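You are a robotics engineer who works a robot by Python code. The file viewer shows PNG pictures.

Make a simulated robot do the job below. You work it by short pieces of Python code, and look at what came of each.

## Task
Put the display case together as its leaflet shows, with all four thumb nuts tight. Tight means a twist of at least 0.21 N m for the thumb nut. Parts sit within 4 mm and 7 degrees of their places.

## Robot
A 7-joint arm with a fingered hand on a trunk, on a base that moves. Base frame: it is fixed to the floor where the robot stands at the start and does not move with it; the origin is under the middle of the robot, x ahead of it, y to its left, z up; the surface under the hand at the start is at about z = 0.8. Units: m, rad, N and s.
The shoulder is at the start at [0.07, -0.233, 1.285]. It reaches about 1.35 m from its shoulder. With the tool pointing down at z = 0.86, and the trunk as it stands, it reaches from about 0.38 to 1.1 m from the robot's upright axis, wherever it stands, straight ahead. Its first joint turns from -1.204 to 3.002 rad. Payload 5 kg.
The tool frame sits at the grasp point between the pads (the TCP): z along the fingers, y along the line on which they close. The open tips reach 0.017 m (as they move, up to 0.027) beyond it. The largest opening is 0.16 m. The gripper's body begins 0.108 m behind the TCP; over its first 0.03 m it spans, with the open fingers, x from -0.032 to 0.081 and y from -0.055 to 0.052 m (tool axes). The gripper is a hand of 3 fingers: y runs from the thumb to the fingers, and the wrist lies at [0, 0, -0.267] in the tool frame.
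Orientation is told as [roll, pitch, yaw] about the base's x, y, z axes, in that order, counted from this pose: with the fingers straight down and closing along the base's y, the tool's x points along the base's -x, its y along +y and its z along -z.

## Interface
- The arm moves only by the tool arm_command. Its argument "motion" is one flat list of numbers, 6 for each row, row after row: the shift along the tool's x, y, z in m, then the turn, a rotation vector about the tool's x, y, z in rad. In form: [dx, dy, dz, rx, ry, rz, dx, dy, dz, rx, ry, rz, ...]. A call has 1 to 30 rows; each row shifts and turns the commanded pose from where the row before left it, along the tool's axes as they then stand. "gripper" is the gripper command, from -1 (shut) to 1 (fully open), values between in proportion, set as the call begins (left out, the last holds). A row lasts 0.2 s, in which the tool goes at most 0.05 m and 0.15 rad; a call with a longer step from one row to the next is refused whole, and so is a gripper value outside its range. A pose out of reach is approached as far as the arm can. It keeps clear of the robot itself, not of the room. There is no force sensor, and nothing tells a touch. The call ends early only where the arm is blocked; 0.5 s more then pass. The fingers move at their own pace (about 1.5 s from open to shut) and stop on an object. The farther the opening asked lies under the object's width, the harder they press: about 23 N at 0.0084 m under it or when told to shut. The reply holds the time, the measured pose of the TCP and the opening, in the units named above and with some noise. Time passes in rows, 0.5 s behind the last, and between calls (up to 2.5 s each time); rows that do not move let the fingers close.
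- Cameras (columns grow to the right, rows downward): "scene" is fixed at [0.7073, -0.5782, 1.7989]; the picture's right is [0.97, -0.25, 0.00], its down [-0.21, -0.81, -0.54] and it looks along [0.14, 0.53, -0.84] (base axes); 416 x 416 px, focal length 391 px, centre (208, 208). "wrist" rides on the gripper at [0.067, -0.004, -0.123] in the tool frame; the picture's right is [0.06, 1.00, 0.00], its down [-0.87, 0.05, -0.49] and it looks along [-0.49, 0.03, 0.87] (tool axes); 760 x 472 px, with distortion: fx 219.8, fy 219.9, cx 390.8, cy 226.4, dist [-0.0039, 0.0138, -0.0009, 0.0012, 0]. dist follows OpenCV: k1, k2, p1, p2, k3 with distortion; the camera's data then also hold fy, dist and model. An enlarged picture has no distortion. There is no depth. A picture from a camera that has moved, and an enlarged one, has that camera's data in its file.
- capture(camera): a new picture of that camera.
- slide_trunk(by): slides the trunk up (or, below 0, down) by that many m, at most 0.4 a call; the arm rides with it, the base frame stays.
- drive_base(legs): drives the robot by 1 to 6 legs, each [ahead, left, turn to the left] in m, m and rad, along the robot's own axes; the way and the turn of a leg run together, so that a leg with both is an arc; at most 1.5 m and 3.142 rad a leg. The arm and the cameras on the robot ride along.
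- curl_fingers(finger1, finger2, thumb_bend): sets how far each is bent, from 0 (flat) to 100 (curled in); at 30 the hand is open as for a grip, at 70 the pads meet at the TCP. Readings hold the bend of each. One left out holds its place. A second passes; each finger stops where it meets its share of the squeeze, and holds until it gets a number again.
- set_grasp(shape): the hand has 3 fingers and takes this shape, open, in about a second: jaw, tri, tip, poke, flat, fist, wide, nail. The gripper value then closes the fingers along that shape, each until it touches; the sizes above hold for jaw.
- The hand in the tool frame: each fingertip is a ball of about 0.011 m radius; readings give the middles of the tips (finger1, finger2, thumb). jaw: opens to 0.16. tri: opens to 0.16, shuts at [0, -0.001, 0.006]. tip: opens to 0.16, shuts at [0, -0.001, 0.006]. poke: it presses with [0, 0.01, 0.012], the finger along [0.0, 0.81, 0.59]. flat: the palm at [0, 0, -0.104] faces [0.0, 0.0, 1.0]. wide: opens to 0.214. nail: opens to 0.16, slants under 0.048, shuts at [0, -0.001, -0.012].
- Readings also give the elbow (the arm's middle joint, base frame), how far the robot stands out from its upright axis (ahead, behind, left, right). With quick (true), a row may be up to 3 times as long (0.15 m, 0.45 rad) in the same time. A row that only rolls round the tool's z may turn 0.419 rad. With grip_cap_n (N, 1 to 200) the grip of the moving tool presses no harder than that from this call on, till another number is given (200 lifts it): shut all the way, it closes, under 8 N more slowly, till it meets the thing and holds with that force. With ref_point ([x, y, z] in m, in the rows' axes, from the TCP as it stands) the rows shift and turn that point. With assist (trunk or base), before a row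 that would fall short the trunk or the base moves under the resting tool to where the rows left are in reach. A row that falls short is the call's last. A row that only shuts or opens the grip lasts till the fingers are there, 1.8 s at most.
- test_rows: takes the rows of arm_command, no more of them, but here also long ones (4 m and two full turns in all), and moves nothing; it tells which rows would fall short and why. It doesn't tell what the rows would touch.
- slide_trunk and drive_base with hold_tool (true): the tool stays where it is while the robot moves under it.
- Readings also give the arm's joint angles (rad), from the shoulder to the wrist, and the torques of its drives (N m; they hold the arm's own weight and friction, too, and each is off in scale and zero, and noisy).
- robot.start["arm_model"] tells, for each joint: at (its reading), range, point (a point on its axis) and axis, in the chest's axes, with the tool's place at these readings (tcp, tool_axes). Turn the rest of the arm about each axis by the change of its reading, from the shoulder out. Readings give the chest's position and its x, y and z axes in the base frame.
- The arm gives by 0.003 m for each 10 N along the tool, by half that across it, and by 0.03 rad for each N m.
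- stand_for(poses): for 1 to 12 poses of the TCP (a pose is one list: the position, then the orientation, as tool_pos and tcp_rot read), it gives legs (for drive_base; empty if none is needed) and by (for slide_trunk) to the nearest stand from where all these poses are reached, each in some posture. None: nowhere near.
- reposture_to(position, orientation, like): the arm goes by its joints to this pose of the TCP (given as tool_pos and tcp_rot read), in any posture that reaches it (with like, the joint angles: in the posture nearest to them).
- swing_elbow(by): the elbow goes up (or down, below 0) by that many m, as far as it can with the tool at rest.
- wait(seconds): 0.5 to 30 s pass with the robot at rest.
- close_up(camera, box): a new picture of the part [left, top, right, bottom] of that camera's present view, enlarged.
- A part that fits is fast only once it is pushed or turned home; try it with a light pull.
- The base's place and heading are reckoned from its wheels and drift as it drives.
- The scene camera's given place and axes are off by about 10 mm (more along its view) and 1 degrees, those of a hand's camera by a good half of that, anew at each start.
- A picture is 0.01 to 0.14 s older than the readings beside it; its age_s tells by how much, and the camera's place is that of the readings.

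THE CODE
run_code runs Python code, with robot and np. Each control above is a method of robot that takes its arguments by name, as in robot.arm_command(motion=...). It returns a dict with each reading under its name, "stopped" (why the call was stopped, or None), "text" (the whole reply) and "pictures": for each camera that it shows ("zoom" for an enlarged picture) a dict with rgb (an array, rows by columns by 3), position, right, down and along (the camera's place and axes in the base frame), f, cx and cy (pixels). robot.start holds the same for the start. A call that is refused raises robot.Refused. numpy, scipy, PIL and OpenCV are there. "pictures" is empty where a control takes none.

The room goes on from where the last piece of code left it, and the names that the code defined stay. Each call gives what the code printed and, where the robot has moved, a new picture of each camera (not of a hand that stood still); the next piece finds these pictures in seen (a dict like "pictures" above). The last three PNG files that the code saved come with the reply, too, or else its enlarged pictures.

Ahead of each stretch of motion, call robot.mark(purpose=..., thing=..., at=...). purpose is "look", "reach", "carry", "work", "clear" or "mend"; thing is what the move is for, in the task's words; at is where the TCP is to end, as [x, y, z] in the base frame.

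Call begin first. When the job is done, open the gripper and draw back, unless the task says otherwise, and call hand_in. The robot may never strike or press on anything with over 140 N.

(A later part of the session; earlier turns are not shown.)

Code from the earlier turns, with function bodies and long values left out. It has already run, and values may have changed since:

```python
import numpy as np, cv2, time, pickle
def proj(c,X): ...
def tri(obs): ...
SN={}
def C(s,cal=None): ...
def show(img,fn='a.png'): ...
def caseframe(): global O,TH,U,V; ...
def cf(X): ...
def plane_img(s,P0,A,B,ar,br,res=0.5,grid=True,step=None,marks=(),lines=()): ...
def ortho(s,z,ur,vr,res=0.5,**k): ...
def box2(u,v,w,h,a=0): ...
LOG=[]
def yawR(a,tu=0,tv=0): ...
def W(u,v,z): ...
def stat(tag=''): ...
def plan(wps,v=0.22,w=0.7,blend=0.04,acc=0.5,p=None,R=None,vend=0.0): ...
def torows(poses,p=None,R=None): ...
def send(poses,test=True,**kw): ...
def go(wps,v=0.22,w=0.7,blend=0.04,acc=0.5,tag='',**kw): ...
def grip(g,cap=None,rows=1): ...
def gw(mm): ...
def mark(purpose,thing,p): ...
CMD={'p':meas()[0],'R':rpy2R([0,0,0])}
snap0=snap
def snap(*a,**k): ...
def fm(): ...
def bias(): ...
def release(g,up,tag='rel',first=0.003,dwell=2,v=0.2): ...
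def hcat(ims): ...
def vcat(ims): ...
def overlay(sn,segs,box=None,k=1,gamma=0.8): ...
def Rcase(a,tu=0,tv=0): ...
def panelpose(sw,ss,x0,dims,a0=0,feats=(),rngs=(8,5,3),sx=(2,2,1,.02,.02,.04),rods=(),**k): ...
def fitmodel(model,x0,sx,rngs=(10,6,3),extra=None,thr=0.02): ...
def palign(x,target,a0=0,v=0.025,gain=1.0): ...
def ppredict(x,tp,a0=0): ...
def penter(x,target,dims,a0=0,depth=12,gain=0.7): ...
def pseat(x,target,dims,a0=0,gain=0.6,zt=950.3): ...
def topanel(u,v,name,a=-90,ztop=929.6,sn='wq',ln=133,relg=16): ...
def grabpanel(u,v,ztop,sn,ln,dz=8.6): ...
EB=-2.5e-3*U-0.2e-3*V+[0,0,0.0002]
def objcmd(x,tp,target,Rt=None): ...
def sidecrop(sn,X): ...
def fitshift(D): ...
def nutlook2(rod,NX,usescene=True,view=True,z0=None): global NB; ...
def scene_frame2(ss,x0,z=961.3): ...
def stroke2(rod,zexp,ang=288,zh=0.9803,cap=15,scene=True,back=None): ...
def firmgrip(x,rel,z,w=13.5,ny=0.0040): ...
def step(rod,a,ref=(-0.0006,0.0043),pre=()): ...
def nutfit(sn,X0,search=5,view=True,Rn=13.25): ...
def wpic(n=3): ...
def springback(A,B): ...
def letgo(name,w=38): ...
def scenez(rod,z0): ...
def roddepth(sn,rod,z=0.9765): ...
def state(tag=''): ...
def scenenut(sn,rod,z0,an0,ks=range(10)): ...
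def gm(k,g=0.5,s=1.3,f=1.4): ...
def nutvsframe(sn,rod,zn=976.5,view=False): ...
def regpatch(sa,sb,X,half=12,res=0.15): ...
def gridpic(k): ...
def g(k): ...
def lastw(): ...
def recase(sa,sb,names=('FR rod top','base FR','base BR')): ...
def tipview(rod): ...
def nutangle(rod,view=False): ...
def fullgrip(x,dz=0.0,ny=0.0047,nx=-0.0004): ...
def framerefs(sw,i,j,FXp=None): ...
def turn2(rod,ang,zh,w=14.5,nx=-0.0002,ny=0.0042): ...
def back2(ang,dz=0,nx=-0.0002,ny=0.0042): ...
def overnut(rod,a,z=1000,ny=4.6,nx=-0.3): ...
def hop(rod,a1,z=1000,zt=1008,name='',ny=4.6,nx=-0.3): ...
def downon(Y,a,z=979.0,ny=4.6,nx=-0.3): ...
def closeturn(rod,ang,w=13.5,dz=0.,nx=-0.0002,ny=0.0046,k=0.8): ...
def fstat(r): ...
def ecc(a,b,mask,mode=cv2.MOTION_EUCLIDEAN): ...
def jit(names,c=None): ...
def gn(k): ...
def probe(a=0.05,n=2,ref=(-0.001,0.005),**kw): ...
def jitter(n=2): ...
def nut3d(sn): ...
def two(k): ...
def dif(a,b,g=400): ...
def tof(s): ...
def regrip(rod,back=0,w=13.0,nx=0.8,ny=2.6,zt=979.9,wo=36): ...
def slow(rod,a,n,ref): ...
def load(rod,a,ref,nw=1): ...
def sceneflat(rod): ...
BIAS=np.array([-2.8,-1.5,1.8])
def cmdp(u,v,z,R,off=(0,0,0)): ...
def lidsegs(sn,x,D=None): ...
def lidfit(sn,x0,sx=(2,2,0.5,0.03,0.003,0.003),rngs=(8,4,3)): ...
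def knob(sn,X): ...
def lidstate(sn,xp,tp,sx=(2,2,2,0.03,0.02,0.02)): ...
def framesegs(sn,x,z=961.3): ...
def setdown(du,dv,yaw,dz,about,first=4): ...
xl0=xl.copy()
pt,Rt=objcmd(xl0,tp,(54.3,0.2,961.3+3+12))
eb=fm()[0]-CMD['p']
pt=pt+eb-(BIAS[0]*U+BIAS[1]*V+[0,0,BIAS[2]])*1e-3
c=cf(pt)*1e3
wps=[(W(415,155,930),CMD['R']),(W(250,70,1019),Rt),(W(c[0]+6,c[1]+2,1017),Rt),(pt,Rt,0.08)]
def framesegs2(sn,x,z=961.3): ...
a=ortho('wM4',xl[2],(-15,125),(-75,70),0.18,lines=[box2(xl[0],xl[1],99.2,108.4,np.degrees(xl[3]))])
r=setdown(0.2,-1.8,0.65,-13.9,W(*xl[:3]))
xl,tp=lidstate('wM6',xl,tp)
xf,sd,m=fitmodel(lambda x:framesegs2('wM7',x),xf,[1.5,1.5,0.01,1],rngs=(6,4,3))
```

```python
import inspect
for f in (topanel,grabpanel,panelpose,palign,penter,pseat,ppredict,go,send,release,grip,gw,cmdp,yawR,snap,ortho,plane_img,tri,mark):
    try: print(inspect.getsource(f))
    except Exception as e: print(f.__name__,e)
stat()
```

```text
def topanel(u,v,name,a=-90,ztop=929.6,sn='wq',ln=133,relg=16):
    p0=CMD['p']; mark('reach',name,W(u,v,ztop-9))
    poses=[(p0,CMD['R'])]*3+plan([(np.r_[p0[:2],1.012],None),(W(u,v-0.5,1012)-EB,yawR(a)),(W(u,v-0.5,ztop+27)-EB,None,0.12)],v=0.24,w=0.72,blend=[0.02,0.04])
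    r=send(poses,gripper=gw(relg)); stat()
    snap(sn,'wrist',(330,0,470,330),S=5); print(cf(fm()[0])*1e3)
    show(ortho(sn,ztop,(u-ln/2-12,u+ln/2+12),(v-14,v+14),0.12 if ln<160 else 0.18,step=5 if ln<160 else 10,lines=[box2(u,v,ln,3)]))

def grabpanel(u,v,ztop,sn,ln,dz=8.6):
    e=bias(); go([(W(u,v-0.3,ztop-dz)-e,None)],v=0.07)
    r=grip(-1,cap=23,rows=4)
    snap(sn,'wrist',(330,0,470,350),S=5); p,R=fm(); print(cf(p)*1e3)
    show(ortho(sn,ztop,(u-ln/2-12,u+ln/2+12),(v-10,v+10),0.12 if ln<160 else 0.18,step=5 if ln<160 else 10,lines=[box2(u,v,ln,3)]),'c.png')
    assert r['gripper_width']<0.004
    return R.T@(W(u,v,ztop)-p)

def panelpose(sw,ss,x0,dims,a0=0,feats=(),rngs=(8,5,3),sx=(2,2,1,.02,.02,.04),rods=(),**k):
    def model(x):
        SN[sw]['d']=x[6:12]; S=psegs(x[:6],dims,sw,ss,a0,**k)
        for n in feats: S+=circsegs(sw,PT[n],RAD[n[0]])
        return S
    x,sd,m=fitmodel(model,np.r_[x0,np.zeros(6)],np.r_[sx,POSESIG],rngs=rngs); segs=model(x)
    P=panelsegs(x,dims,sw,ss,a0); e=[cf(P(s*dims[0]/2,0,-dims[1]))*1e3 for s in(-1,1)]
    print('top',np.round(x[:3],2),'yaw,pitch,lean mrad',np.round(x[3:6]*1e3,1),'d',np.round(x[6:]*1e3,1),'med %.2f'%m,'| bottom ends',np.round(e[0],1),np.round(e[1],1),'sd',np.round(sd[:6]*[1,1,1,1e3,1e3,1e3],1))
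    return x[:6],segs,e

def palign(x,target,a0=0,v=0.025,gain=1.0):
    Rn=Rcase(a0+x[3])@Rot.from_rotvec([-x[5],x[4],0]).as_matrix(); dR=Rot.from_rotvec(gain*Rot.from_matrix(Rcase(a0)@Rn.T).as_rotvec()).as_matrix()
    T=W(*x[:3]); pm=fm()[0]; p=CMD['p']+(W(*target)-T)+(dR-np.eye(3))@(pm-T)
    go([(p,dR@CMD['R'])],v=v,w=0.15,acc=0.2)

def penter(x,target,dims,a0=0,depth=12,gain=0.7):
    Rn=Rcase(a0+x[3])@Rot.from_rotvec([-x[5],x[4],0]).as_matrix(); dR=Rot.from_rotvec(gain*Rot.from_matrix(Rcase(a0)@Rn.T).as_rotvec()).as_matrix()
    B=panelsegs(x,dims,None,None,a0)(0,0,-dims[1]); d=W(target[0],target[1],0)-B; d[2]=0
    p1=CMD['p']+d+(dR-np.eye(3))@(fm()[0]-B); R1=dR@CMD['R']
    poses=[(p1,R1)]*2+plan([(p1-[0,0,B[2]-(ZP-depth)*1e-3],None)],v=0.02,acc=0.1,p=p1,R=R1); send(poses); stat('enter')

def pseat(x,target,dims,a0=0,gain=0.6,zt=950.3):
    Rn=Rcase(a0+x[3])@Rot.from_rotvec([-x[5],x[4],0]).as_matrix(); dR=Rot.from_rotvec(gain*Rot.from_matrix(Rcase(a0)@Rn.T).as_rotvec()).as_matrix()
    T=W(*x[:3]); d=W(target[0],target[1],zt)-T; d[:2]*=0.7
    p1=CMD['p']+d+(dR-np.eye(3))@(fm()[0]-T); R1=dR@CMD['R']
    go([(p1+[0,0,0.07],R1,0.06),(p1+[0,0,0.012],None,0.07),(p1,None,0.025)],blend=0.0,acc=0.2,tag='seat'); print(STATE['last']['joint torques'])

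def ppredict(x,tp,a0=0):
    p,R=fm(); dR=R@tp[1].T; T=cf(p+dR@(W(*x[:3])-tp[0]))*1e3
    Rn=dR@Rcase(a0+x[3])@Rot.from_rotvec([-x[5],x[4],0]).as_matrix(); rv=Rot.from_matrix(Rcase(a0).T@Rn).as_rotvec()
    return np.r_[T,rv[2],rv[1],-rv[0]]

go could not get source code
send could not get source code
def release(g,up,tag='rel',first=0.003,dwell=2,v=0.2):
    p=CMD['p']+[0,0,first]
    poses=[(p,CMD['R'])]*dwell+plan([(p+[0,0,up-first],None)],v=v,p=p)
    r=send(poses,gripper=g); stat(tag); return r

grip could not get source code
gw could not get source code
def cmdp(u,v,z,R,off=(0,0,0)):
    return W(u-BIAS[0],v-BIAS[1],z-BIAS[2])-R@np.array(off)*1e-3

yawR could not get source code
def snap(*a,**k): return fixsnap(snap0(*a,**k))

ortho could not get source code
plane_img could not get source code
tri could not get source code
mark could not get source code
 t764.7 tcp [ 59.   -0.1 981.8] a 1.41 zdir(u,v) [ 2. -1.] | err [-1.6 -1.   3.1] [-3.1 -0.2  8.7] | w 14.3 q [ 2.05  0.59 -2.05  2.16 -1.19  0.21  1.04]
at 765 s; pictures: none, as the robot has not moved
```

```python
import subprocess
print(subprocess.run("ls /workdir/runs/start0/*.py; grep -h -A14 -E '^def (go|send|plan|grip|gw|yawR|ortho|plane_img|tri|mark|snap0|overlay|fitmodel|psegs|panelsegs|objcmd|opredict|setdown)\\(' /workdir/runs/start0/lib*.py | head -230",shell=True,capture_output=True,text=True).stdout)
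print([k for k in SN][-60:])
s=C('s0'); 
for q in [(-384,166,879.5),(-234,166,879.5),(-309,166,800),(0,75,969)]:
    print(q,proj(s,W(*q)))
```

```text
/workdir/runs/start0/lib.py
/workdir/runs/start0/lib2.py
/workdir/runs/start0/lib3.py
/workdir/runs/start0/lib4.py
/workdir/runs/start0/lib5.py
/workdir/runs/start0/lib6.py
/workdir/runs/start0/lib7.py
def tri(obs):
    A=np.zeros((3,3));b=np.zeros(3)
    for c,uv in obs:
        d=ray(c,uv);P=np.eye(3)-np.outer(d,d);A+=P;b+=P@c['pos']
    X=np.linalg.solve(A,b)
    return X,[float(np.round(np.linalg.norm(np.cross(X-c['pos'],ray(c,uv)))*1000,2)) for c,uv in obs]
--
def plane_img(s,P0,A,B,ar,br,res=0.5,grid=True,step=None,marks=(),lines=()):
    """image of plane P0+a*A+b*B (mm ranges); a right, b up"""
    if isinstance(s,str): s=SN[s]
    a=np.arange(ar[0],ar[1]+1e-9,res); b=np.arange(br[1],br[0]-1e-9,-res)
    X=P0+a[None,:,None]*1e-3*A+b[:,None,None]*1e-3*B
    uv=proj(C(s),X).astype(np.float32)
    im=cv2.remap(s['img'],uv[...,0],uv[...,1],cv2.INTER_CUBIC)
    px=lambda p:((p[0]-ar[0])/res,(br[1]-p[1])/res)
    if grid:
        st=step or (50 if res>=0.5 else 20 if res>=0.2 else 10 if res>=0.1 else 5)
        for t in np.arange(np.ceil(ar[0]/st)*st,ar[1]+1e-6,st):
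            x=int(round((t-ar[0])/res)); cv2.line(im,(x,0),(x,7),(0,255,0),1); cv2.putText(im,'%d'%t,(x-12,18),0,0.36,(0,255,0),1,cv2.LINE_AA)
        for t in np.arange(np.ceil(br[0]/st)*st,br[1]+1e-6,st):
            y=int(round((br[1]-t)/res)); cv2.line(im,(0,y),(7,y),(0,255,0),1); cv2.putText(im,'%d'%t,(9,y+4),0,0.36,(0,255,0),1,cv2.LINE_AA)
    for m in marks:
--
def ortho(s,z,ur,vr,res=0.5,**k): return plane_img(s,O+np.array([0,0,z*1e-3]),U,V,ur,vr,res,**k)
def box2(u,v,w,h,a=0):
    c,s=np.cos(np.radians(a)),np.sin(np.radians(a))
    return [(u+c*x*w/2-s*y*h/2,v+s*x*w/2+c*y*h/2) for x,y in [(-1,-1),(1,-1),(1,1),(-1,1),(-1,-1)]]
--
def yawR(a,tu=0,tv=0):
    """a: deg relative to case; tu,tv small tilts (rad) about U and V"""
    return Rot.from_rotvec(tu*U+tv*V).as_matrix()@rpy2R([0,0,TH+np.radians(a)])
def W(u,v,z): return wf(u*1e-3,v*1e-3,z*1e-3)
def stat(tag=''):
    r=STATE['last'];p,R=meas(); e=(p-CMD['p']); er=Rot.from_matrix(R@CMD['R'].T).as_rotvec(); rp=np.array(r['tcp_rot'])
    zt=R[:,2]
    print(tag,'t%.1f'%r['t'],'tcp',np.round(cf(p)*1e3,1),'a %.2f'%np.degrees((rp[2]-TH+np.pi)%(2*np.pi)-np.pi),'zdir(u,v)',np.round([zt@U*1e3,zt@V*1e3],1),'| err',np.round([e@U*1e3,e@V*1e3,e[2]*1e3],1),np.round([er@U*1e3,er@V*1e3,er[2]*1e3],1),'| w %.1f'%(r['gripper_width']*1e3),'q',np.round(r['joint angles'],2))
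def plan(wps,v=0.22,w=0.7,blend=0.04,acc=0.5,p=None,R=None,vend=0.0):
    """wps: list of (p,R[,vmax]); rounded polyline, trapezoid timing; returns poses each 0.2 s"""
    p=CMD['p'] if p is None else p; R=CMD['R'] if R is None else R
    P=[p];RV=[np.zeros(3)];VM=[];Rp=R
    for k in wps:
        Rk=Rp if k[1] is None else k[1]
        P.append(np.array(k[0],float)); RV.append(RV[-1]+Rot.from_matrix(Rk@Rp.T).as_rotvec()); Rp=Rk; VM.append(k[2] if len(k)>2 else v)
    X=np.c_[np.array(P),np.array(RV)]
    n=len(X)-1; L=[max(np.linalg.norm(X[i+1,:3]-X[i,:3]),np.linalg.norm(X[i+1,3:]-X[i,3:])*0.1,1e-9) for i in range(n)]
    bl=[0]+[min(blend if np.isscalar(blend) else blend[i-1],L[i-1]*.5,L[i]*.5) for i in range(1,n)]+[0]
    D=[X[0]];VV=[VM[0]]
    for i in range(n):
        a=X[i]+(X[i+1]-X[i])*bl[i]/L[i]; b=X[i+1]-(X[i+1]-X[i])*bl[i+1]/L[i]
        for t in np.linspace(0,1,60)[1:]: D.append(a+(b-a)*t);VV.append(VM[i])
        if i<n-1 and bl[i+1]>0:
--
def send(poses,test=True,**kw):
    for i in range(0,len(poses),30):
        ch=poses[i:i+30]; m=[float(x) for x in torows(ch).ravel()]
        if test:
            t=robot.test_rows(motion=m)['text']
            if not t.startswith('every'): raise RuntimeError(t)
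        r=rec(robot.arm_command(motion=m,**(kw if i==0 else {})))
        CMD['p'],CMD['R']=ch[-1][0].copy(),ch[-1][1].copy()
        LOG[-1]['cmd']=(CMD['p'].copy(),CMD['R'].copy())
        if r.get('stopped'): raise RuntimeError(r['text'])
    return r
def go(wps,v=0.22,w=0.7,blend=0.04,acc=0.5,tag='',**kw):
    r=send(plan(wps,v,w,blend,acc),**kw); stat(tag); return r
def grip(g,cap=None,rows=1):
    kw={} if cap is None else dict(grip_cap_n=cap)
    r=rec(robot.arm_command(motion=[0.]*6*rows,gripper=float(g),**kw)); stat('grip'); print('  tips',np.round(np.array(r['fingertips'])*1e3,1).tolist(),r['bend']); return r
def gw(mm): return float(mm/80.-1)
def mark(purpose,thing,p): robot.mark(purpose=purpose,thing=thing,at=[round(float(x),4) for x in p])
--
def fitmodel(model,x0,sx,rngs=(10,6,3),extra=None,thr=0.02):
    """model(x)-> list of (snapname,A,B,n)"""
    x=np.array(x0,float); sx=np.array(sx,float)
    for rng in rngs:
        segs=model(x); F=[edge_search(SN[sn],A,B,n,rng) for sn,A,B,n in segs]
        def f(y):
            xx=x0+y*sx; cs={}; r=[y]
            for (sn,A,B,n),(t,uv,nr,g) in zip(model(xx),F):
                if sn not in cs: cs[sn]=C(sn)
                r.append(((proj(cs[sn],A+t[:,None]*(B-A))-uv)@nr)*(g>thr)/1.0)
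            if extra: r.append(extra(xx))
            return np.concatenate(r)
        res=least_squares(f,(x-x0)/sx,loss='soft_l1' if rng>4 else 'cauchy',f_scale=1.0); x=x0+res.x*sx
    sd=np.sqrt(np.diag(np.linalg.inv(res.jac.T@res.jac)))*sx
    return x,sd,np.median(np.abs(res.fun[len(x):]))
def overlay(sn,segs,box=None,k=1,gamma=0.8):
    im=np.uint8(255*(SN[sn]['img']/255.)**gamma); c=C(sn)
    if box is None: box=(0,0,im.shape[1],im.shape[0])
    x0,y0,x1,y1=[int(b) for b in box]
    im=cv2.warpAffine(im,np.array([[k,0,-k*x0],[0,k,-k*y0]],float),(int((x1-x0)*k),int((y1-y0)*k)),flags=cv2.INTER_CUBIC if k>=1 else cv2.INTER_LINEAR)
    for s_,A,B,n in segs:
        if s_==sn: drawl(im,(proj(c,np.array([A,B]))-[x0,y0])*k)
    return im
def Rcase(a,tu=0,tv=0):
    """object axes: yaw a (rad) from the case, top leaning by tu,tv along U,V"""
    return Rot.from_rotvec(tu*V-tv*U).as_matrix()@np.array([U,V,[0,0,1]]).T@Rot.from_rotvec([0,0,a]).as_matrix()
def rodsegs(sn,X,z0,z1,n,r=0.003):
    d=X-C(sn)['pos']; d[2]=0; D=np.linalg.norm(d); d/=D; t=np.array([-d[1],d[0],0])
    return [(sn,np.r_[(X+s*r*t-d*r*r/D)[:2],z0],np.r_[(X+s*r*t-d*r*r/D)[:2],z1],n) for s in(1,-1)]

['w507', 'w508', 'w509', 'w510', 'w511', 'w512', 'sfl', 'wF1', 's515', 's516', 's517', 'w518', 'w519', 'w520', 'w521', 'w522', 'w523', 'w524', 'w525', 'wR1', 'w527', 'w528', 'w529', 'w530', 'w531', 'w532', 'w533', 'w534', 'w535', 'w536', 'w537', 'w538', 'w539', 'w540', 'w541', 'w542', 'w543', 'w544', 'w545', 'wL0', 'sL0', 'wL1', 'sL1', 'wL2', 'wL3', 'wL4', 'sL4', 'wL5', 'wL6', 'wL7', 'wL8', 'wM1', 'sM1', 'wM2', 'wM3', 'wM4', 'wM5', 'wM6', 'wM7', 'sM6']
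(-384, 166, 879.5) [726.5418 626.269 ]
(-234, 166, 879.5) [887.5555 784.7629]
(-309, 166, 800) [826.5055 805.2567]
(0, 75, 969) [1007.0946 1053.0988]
at 765 s; pictures: none, as the robot has not moved
```

```python
c=C('s0'); print(c['pos'], cf(c['pos'])*1e3)
sc=seen['scene'] if 'scene' in seen else None
snap('sS0','scene',(20,55,100,135),S=6) if False else None
import inspect
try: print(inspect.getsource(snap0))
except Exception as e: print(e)
print(subprocess.run("grep -h -A22 -E '^def (snap|fixsnap|C|psegs|panelsegs|objcmd|opredict|setdown|fm|bias|nudge|lidfit)\\(' /workdir/runs/start0/lib*.py | head -230",shell=True,capture_output=True,text=True).stdout)
a=plane_img('s0',W(0,166,0),U,np.array([0,0,1.]),(-410,-210),(790,900),0.2,step=10)
show(a)
```

```text
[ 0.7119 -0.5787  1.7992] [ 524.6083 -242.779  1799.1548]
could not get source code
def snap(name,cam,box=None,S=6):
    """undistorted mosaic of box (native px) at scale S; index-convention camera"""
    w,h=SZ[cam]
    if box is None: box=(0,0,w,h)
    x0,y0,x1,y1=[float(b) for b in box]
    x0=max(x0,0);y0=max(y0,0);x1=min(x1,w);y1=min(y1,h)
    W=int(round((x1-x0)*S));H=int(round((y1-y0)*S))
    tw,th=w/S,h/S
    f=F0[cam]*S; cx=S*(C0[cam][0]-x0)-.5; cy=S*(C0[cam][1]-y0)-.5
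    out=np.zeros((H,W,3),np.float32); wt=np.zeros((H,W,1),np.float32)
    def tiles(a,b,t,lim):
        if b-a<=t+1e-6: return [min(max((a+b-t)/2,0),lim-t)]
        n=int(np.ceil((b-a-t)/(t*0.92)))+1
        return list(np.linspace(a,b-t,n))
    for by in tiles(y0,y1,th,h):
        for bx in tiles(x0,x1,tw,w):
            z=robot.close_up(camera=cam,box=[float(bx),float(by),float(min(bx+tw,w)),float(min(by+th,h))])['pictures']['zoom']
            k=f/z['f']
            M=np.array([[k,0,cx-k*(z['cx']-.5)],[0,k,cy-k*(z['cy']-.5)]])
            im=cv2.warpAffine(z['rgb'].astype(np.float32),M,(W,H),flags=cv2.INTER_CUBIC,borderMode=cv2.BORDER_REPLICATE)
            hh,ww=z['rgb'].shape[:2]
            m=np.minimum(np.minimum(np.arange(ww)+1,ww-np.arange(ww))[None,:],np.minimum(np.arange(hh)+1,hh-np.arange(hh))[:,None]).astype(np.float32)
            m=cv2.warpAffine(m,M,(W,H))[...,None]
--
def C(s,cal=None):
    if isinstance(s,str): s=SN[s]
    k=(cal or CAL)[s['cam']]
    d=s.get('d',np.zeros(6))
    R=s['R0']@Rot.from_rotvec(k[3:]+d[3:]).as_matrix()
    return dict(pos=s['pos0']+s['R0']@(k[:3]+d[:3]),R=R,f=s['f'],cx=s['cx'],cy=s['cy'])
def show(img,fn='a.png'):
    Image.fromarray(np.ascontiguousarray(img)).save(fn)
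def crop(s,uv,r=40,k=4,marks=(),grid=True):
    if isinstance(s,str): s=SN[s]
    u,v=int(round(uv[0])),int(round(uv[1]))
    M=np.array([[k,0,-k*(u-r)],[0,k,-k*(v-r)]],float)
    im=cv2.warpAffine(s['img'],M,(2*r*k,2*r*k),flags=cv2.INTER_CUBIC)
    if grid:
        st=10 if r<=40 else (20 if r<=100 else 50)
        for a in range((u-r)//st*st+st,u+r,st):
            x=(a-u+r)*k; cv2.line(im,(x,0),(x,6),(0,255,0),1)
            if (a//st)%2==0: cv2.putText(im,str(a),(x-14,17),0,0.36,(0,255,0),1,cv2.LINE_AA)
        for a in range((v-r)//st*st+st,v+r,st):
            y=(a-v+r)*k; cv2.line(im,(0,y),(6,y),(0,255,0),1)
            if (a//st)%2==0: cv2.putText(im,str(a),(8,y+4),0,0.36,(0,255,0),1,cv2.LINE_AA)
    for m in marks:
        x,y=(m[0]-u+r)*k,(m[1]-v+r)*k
at 765 s; pictures: a.png
```

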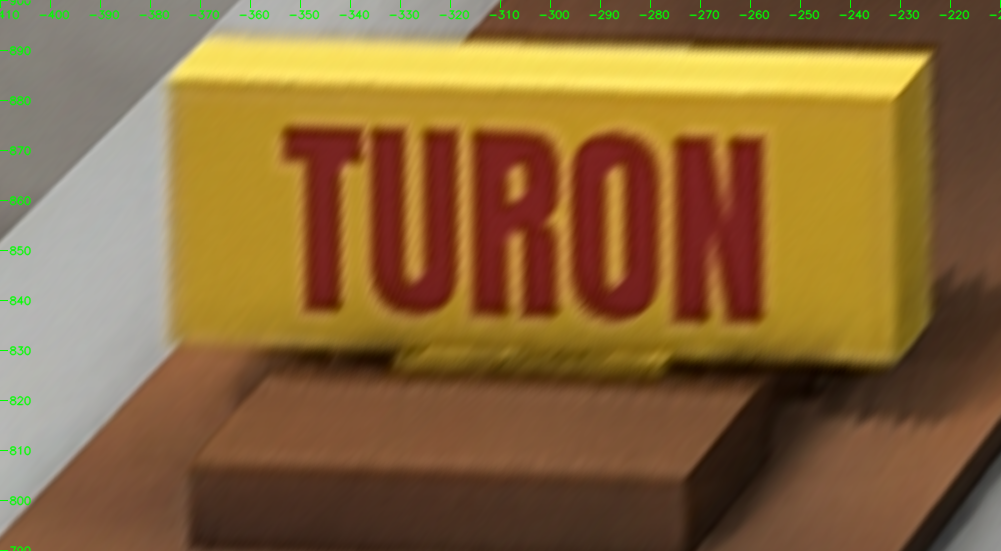

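```python
def views(P,m=10):
    out=[]
    for k,s in SN.items():
        try:
            c=C(s); uv=proj(c,P); d=(P-c['pos'])@c['R'][:,2]
            h,w=s['img'].shape[:2]
            if np.all(d>0.03) and np.all(uv>m) and np.all(uv[:,0]<w-m) and np.all(uv[:,1]<h-m): out.append((k,s['cam'][0],np.round(cf(c['pos'])*1e3).astype(int).tolist(),round(float(c['f']))))
        except Exception as e: pass
    return out
for v in views(np.array([W(-380,166,880),W(-230,166,880)])): print(v)
print('holder')
for v in views(np.array([W(-33,75,969),W(33,75,969)]))[-25:]: print(v)
print(subprocess.run("grep -h -A14 -E '^def (psegs|panelsegs|objcmd|opredict|setdown|fm|bias|nudge|fixsnap)\\(' /workdir/runs/start0/lib*.py | head -130",shell=True,capture_output=True,text=True).stdout)
```

```text
('s0', 's', [525, -243, 1799], 2346)
('w0', 'w', [-225, -10, 1229], 1099)
('w1', 'w', [-255, 115, 1229], 1099)
('s1', 's', [525, -243, 1799], 2346)
('s4', 's', [525, -243, 1799], 2346)
('s130', 's', [525, -243, 1799], 2346)
('s132', 's', [525, -243, 1799], 2346)
('sp3', 's', [525, -243, 1799], 2346)
('sq3', 's', [525, -243, 1799], 2346)
('st2', 's', [525, -243, 1799], 2346)
('st4', 's', [525, -243, 1799], 2346)
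('wt5', 'w', [6, -70, 1139], 879)
('wt6', 'w', [4, -68, 1130], 879)
('wt7', 'w', [6, -68, 1118], 879)
('wM5', 'w', [63, -68, 1127], 659)
('wM7', 'w', [67, -71, 1113], 659)
holder
('s12', 's', [525, -243, 1799], 2346)
('sN1', 's', [525, -243, 1799], 2346)
('sN2', 's', [525, -243, 1799], 2346)
('sN3', 's', [525, -243, 1799], 2346)
('whold1', 'w', [109, 144, 1131], 1099)
('sN4', 's', [525, -243, 1799], 2346)
('sN5', 's', [525, -243, 1799], 2346)
('sN6', 's', [525, -243, 1799], 2346)
('sN7', 's', [525, -243, 1799], 2346)
('j0a', 's', [525, -243, 1799], 2346)
('j0b', 'w', [-94, 141, 1109], 440)
('j1a', 's', [525, -243, 1799], 2346)
('j1b', 'w', [-94, 140, 1109], 440)
('wL4', 'w', [-43, -70, 1127], 879)
('sL4', 's', [525, -243, 1799], 2346)
('wL5', 'w', [-43, -70, 1127], 659)
('wL6', 'w', [-42, -69, 1114], 879)
('wL7', 'w', [-42, -69, 1114], 659)
('wL8', 'w', [-42, -69, 1116], 879)
('sM1', 's', [525, -243, 1799], 2346)
('wM4', 'w', [63, -68, 1127], 879)
('wM5', 'w', [63, -68, 1127], 659)
('wM6', 'w', [67, -71, 1113], 879)
('wM7', 'w', [67, -71, 1113], 659)
('sM6', 's', [525, -243, 1799], 2346)

at 765 s; pictures: none, as the robot has not moved
```

```python
a=[ortho(s,880,(-400,-210),(150,185),0.2,step=10) for s in ('w0','w1','s0')]
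show(vcat(a) if True else None)
b=[ortho(s,969,(-45,45),(58,92),0.1,step=5) for s in ('whold1','wL6','wM6','sM6')]
show(vcat(b),'b.png')
show(vcat([plane_img(s,W(0,166,0),U,np.array([0,0,1.]),(-400,-210),(810,895),0.2,step=10) for s in ('w0','w1')]),'c.png')
```

```text
at 765 s; pictures: a.png, b.png, c.png
```

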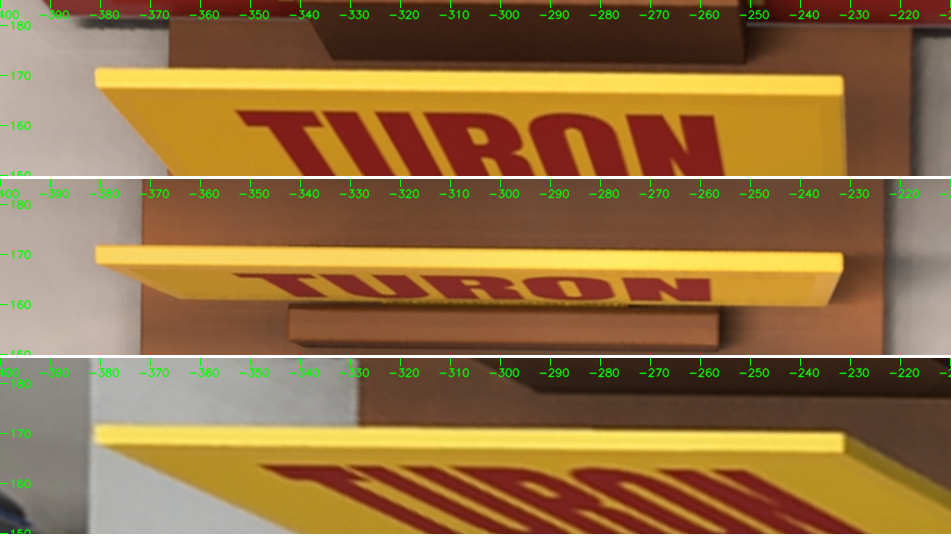

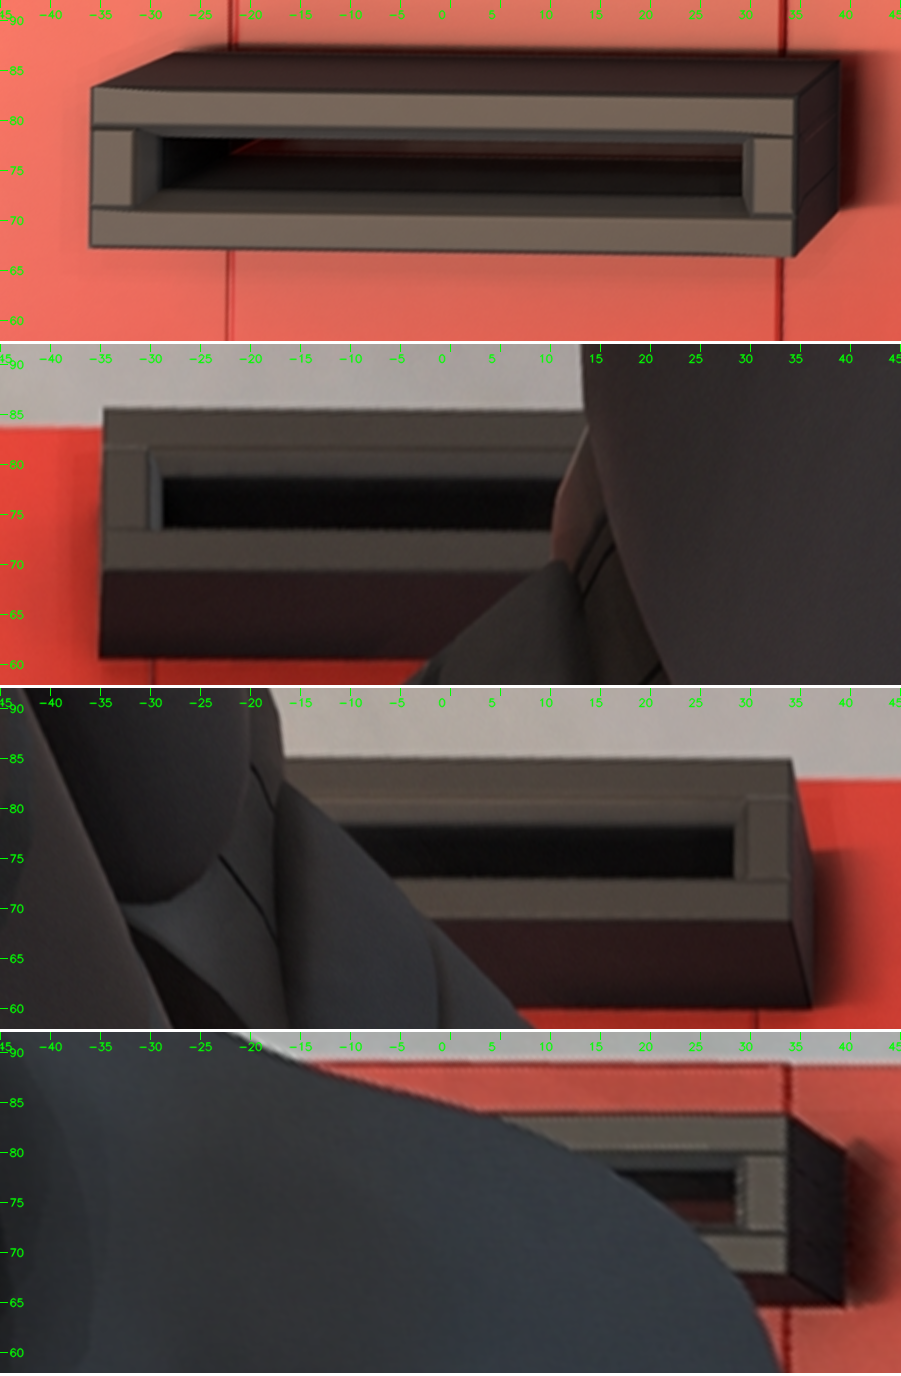

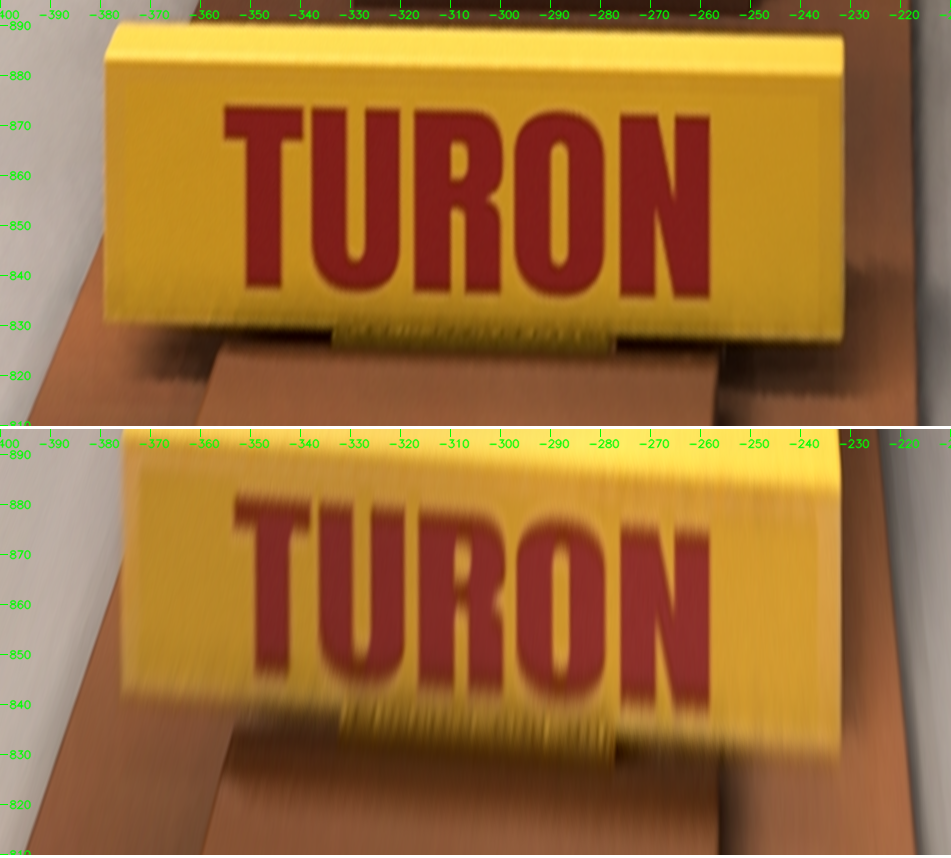

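```python
print([ (np.round(j['range'],2).tolist()) for j in robot.start['arm_model']['joints']] if 'joints' in robot.start['arm_model'] else robot.start['arm_model'])
p0=CMD['p'].copy(); R0=CMD['R'].copy()
pu=np.r_[p0[:2],1.008]
mark('clear','second lid',pu)
poses=[(p0,R0)]*2+plan([(pu,None)],v=0.12,acc=0.4)
r=send(poses,gripper=gw(32),grip_cap_n=200); stat('clear')
snap('wM8','wrist',(200,60,580,420),S=3)
show(ortho('wM8',963.5,(-10,125),(-85,90),0.2,step=10))
```

```text
{'at': [1.96803, 0.04084, -1.69279, 1.67203, -1.42541, 0.38066, 1.63502], 'range': [[-1.15192, 2.96706], [-0.40143, 2.56563], [-2.56563, 2.56563], [0.03491, 2.51327], [-1.46608, 1.46608], [-2.00713, 2.00713], [-3.00197, 3.00197]], 'point': [[0.0639, -0.1439, 0.001], [0.0639, -0.2318, 0.0011], [0.2188, -0.2386, 0.067], [0.5834, -0.2172, 0.217], [0.6147, 0.2053, 0.1735], [0.6503, 0.2074, 0.0864], [0.6508, 0.2073, 0.0314]], 'axis': [[0.0, -1.0, 0.0011], [0.3913, -0.001, -0.9203], [0.9195, -0.0405, 0.391], [-0.3838, 0.1226, 0.9152], [0.9234, 0.06, 0.3792], [-0.0639, 0.998, -0.0022], [0.0084, -0.0017, -1.0]], 'slides': [False, False, False, False, False, False, False], 'tcp': [0.6526, 0.207, -0.1804], 'tool_axes': [[-1.0, 0.0001, -0.0084], [0.0002, 1.0, -0.0017], [0.0084, -0.0017, -1.0]]}
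clear t766.9 tcp [  58.2   -1.3 1011.4] a 1.41 zdir(u,v) [0.7 2.7] | err [-2.4 -2.1  3.4] [  0.   0. 478.] | w 31.5 q [ 2.08  0.6  -2.03  2.16 -1.22  0.26  1.03]
at 767 s; pictures: scene, wrist, a.png
```

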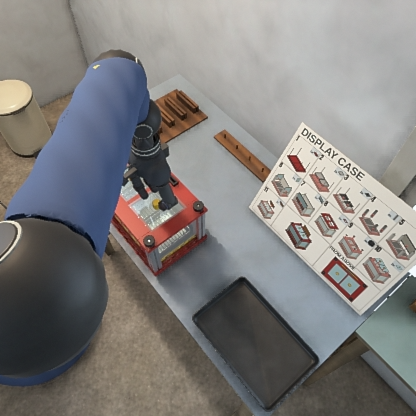

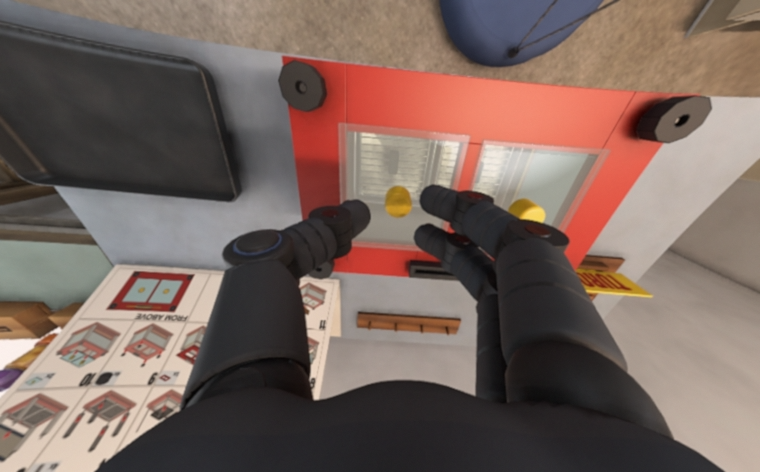

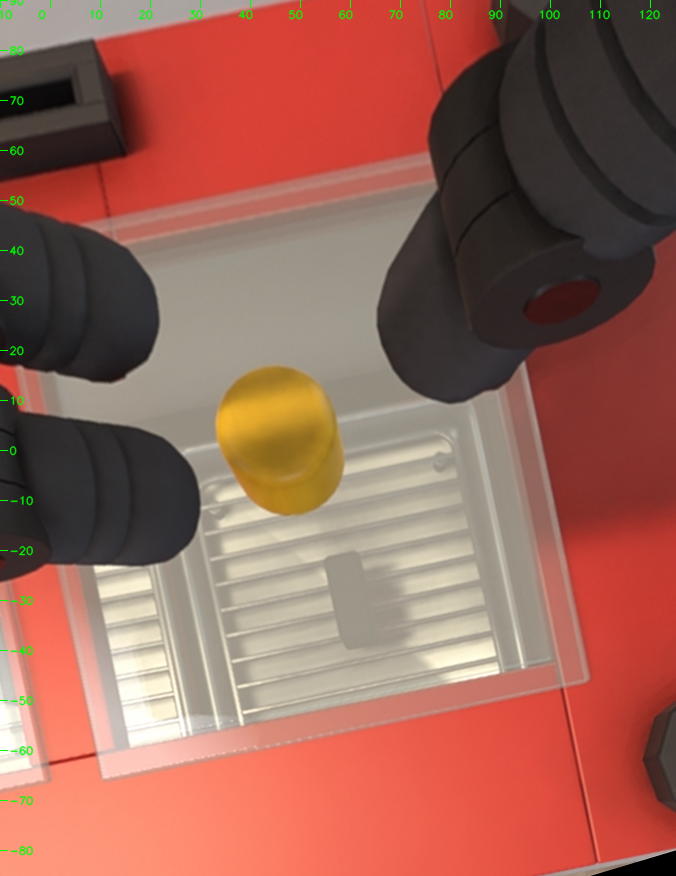

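```python
print(subprocess.run("grep -n -E '\\bR0\\b' /workdir/runs/start0/lib*.py | grep -v \"'R0'\" | head",shell=True,capture_output=True,text=True).stdout)
R0=np.diag([-1.,1.,-1.]); stat()
snap('wM8','wrist',(200,60,580,420),S=3)
show(ortho('wM8',963.5,(-10,125),(-85,90),0.2,step=10))
```

```text
/workdir/runs/start0/lib.py:7:R0=np.diag([-1.,1,-1])
/workdir/runs/start0/lib.py:8:def rpy2R(r): return Rot.from_euler('xyz',r).as_matrix()@R0
/workdir/runs/start0/lib.py:9:def R2rpy(R): return Rot.from_matrix(R@R0.T).as_euler('xyz')
/workdir/runs/start0/lib2.py:30:    s=dict(name=name,cam=cam,img=img,f=f,cx=cx,cy=cy,pos0=np.array(z['position'],float),R0=camR(z),box=(x0,y0,x1,y1),S=S,

 t766.9 tcp [  58.2   -1.3 1011.4] a 1.41 zdir(u,v) [0. 0.] | err [-2.4 -2.1  3.4] [-2.1  1.9  8.7] | w 31.5 q [ 2.08  0.6  -2.03  2.16 -1.22  0.26  1.03]
at 767 s; pictures: a.png
```

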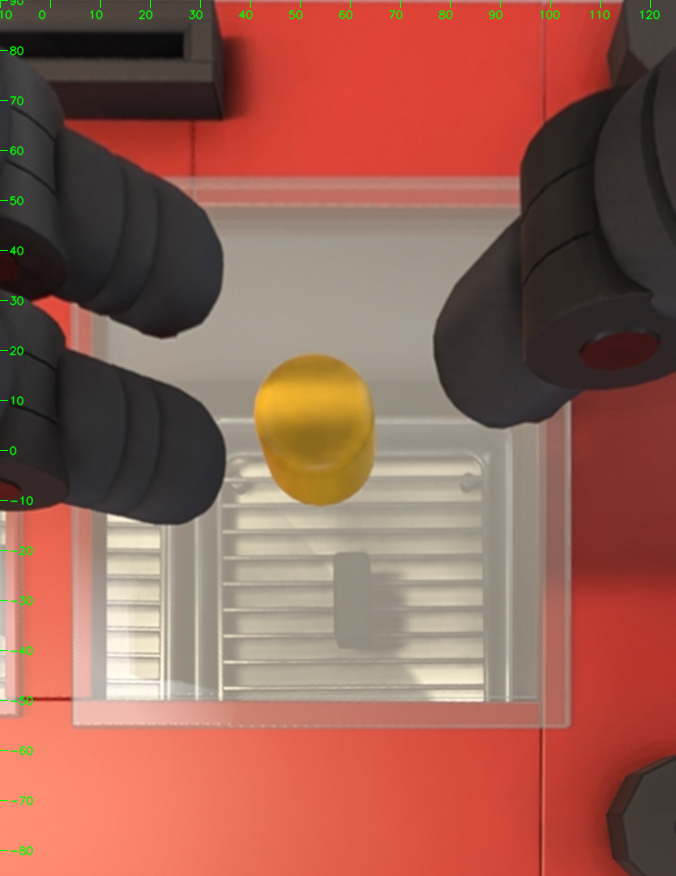

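```python
print(EB*1e3, EB@U*1e3, EB@V*1e3)
for aa in (-90.5,89.5):
    wps=[(W(-200,130,1010),yawR(aa)),(W(-306.3,168.5,975)-EB,None),(W(-306.3,168.5,871)-EB,None,0.12),(W(-306.3,168.5,1050),None),(W(0,75,1050),None),(W(0,75,1010),None)]
    poses=plan(wps,v=0.24,w=0.72,blend=0.02)
    poses=poses[1::2][:29]+[poses[-1]]
    m=[float(x) for x in torows(poses).ravel()]
    t=robot.test_rows(motion=m); print(aa,len(poses),t['text'][:400])
# earlier joint angles while holding the back panel
for L in LOG:
    pass
print(LOG[-1].keys())
```

```text
[-1.2493  2.1747  0.2   ] -2.5021764422001356 -0.1706254731822658
-90.5 16 every row is in reach
fingertips at the last pose, as now bent (base frame): [[0.782, 0.059, 1.006], [0.795, 0.032, 1.005], [0.739, 0.022, 1.007]]
89.5 16 every row is in reach
fingertips at the last pose, as now bent (base frame): [[0.747, 0.009, 1.006], [0.734, 0.036, 1.005], [0.79, 0.046, 1.007]]
dict_keys(['stopped', 'text', 't', 'tool_pos', 'tcp_rot', 'gripper_width', 'shape', 'bend', 'fingertips', 'joint angles', 'joint torques', 'elbow', "joints allow a turn about the tool's z of", 'trunk travel left (down, up)', 'robot x, y, heading', 'stands out', 'chest position', 'chest axes', 'cmd'])
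at 767 s; pictures: scene, wrist
```

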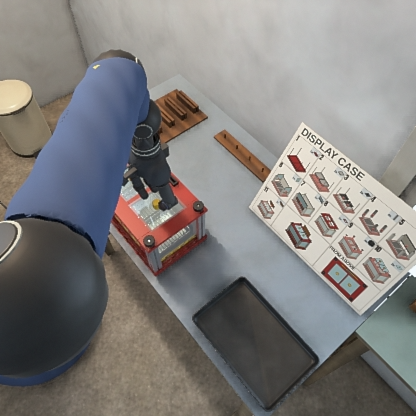

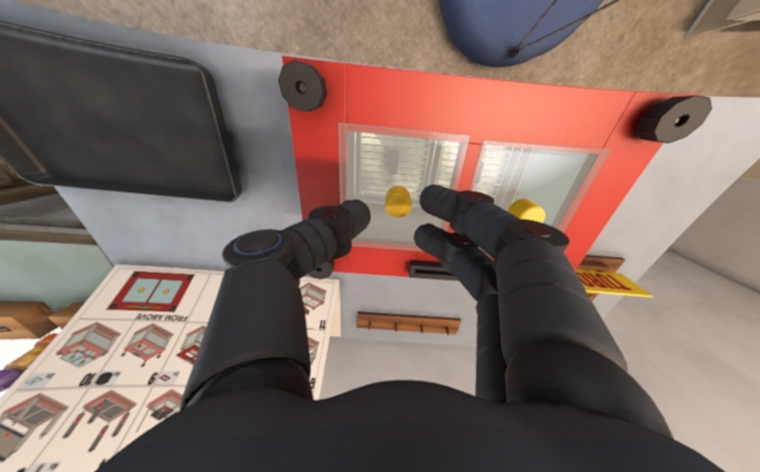

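```python
su,sv,sz=-306.3,169.0,879.8
mark('reach','sign',W(su,sv,sz-9))
wps=[(W(-215,140,1010)-EB,yawR(-72)),(W(su,sv-0.5,975)-EB,yawR(-90.5)),(W(su,sv-0.5,sz+27)-EB,None,0.12)]
r=send(plan(wps,v=0.24,w=0.72,blend=[0.04,0.035]),gripper=gw(16)); stat()
snap('wS1','wrist',(330,0,470,330),S=5); print(cf(fm()[0])*1e3)
show(ortho('wS1',sz,(su-87,su+87),(sv-14,sv+14),0.15,step=5,lines=[box2(su,sv,150,4,-0.5)]))
```

```text
t770.5 tcp [-309.9  165.9  909.2] a -89.98 zdir(u,v) [-1. -3.] | err [-6.1 -2.7  2.6] [-3.   1.   9.2] | w 16.9 q [ 1.82 -0.11 -1.88  1.68 -1.21  0.21  2.91]
[-309.672   165.529   909.3189]
at 771 s; pictures: scene, wrist, a.png
```

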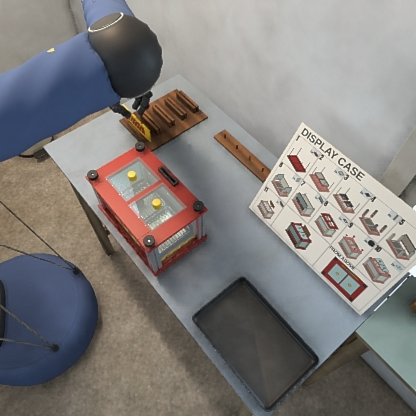

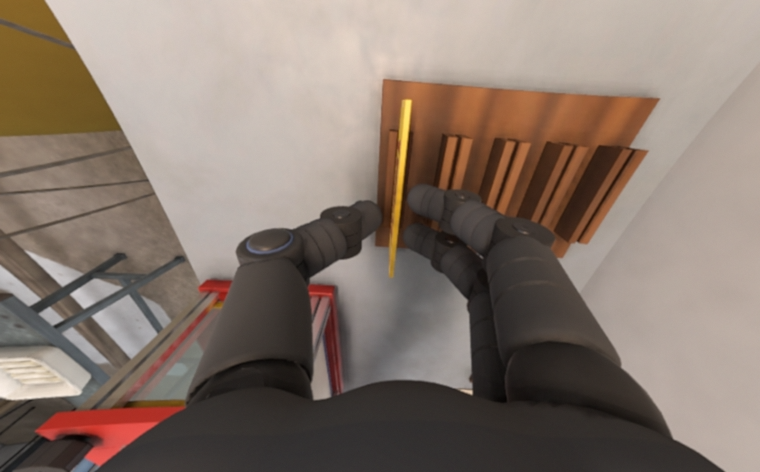

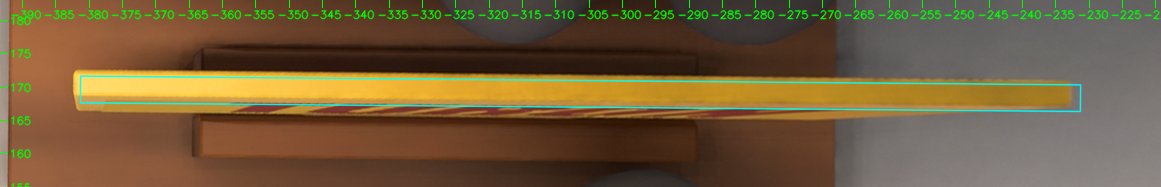

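```python
snap('sS1','scene',(80,130,218,278),S=6)
su,sv=-307.3,169.7
e=bias(); go([(W(su,sv-0.3,sz+14)-e,yawR(-91.0),0.07),(W(su,sv-0.3,sz-8.6)-e,None)],v=0.07,blend=0.008)
print(cf(fm()[0])*1e3)
snap('wS2','wrist',(330,0,470,350),S=5)
show(vcat([ortho('wS2',sz,(su-87,su+87),(sv-14,sv+14),0.15,step=5,lines=[box2(su,sv,150,4,-0.5)])]))
show(SN['sS1']['img'].astype(np.uint8),'b.png')
```

```text
t771.9 tcp [-305.3  168.8  870.9] a -90.49 zdir(u,v) [-4. -5.] | err [-3.9 -3.7  2.4] [-4.9  4.1  8.9] | w 16.9 q [ 1.77 -0.12 -1.92  1.66 -1.18  0.17  2.9 ]
[-305.2197  167.5871  870.8692]
at 772 s; pictures: scene, wrist, a.png, b.png
```

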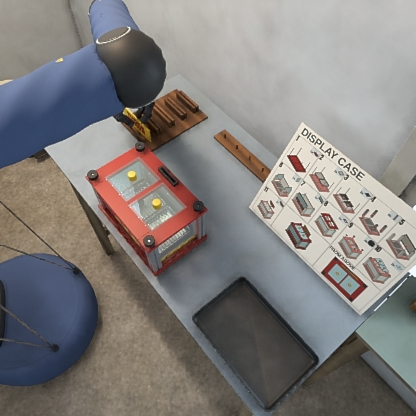

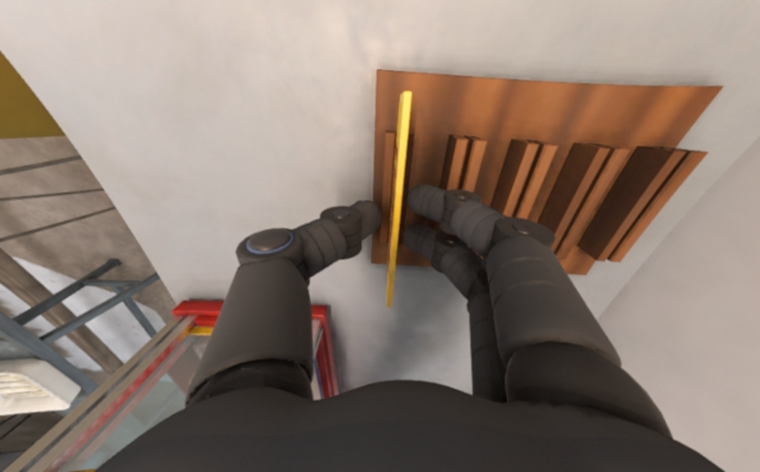

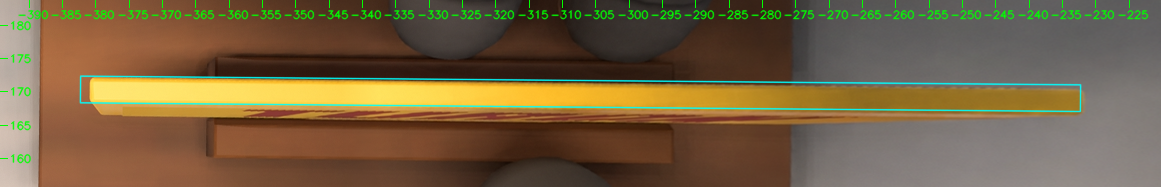

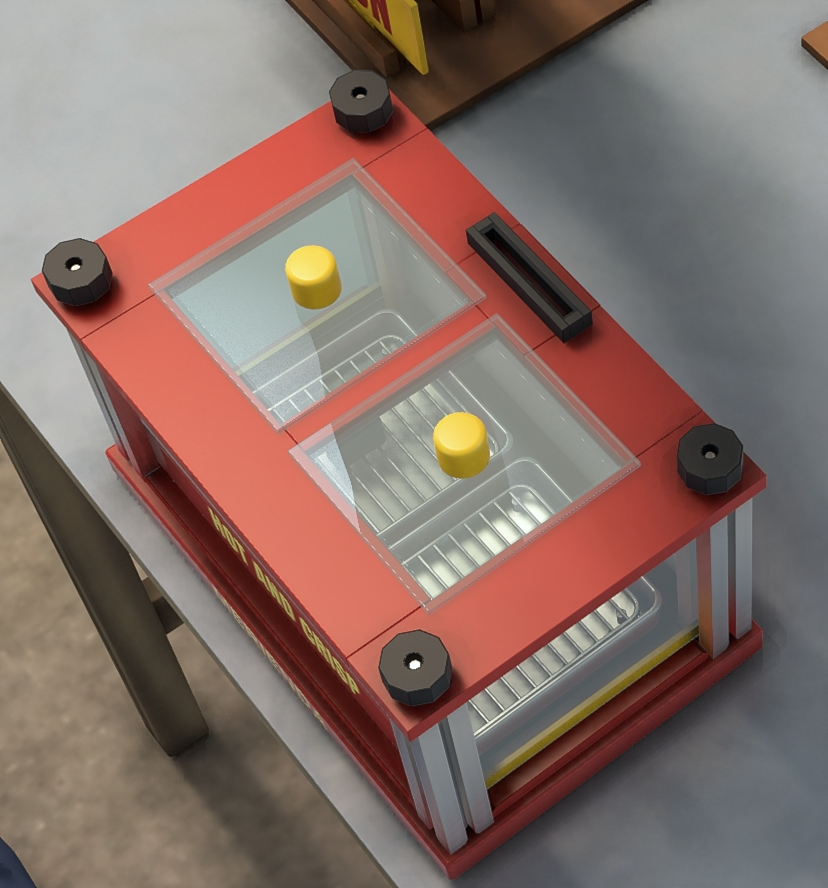

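```python
r=grip(-1,cap=23,rows=4)
snap('wS3','wrist',(330,0,470,350),S=5); print(cf(fm()[0])*1e3)
show(vcat([ortho('wS3',sz,(su-87,su+87),(sv-14,sv+14),0.15,step=5,lines=[box2(su,sv,150,4,-0.5)]),ortho('sS1',970.5,(-45,45),(60,90),0.09,step=5,lines=[box2(-0.5,75.6,70,16),box2(-0.5,75.6,61,8)])]))
```

```text
grip t773.5 tcp [-305.2  169.1  870.7] a -90.38 zdir(u,v) [-4. -4.] | err [-3.7 -3.5  2.2] [-4.   4.  10.9] | w 0.9 q [ 1.77 -0.12 -1.92  1.66 -1.18  0.17  2.9 ]
  tips [[15.1, 9.9, 5.5], [-15.0, 9.7, 5.7], [0.4, -10.3, 3.7]] [70.0, 70.0, 70.0]
[-305.1204  167.8707  870.5853]
at 774 s; pictures: scene, wrist, a.png
```

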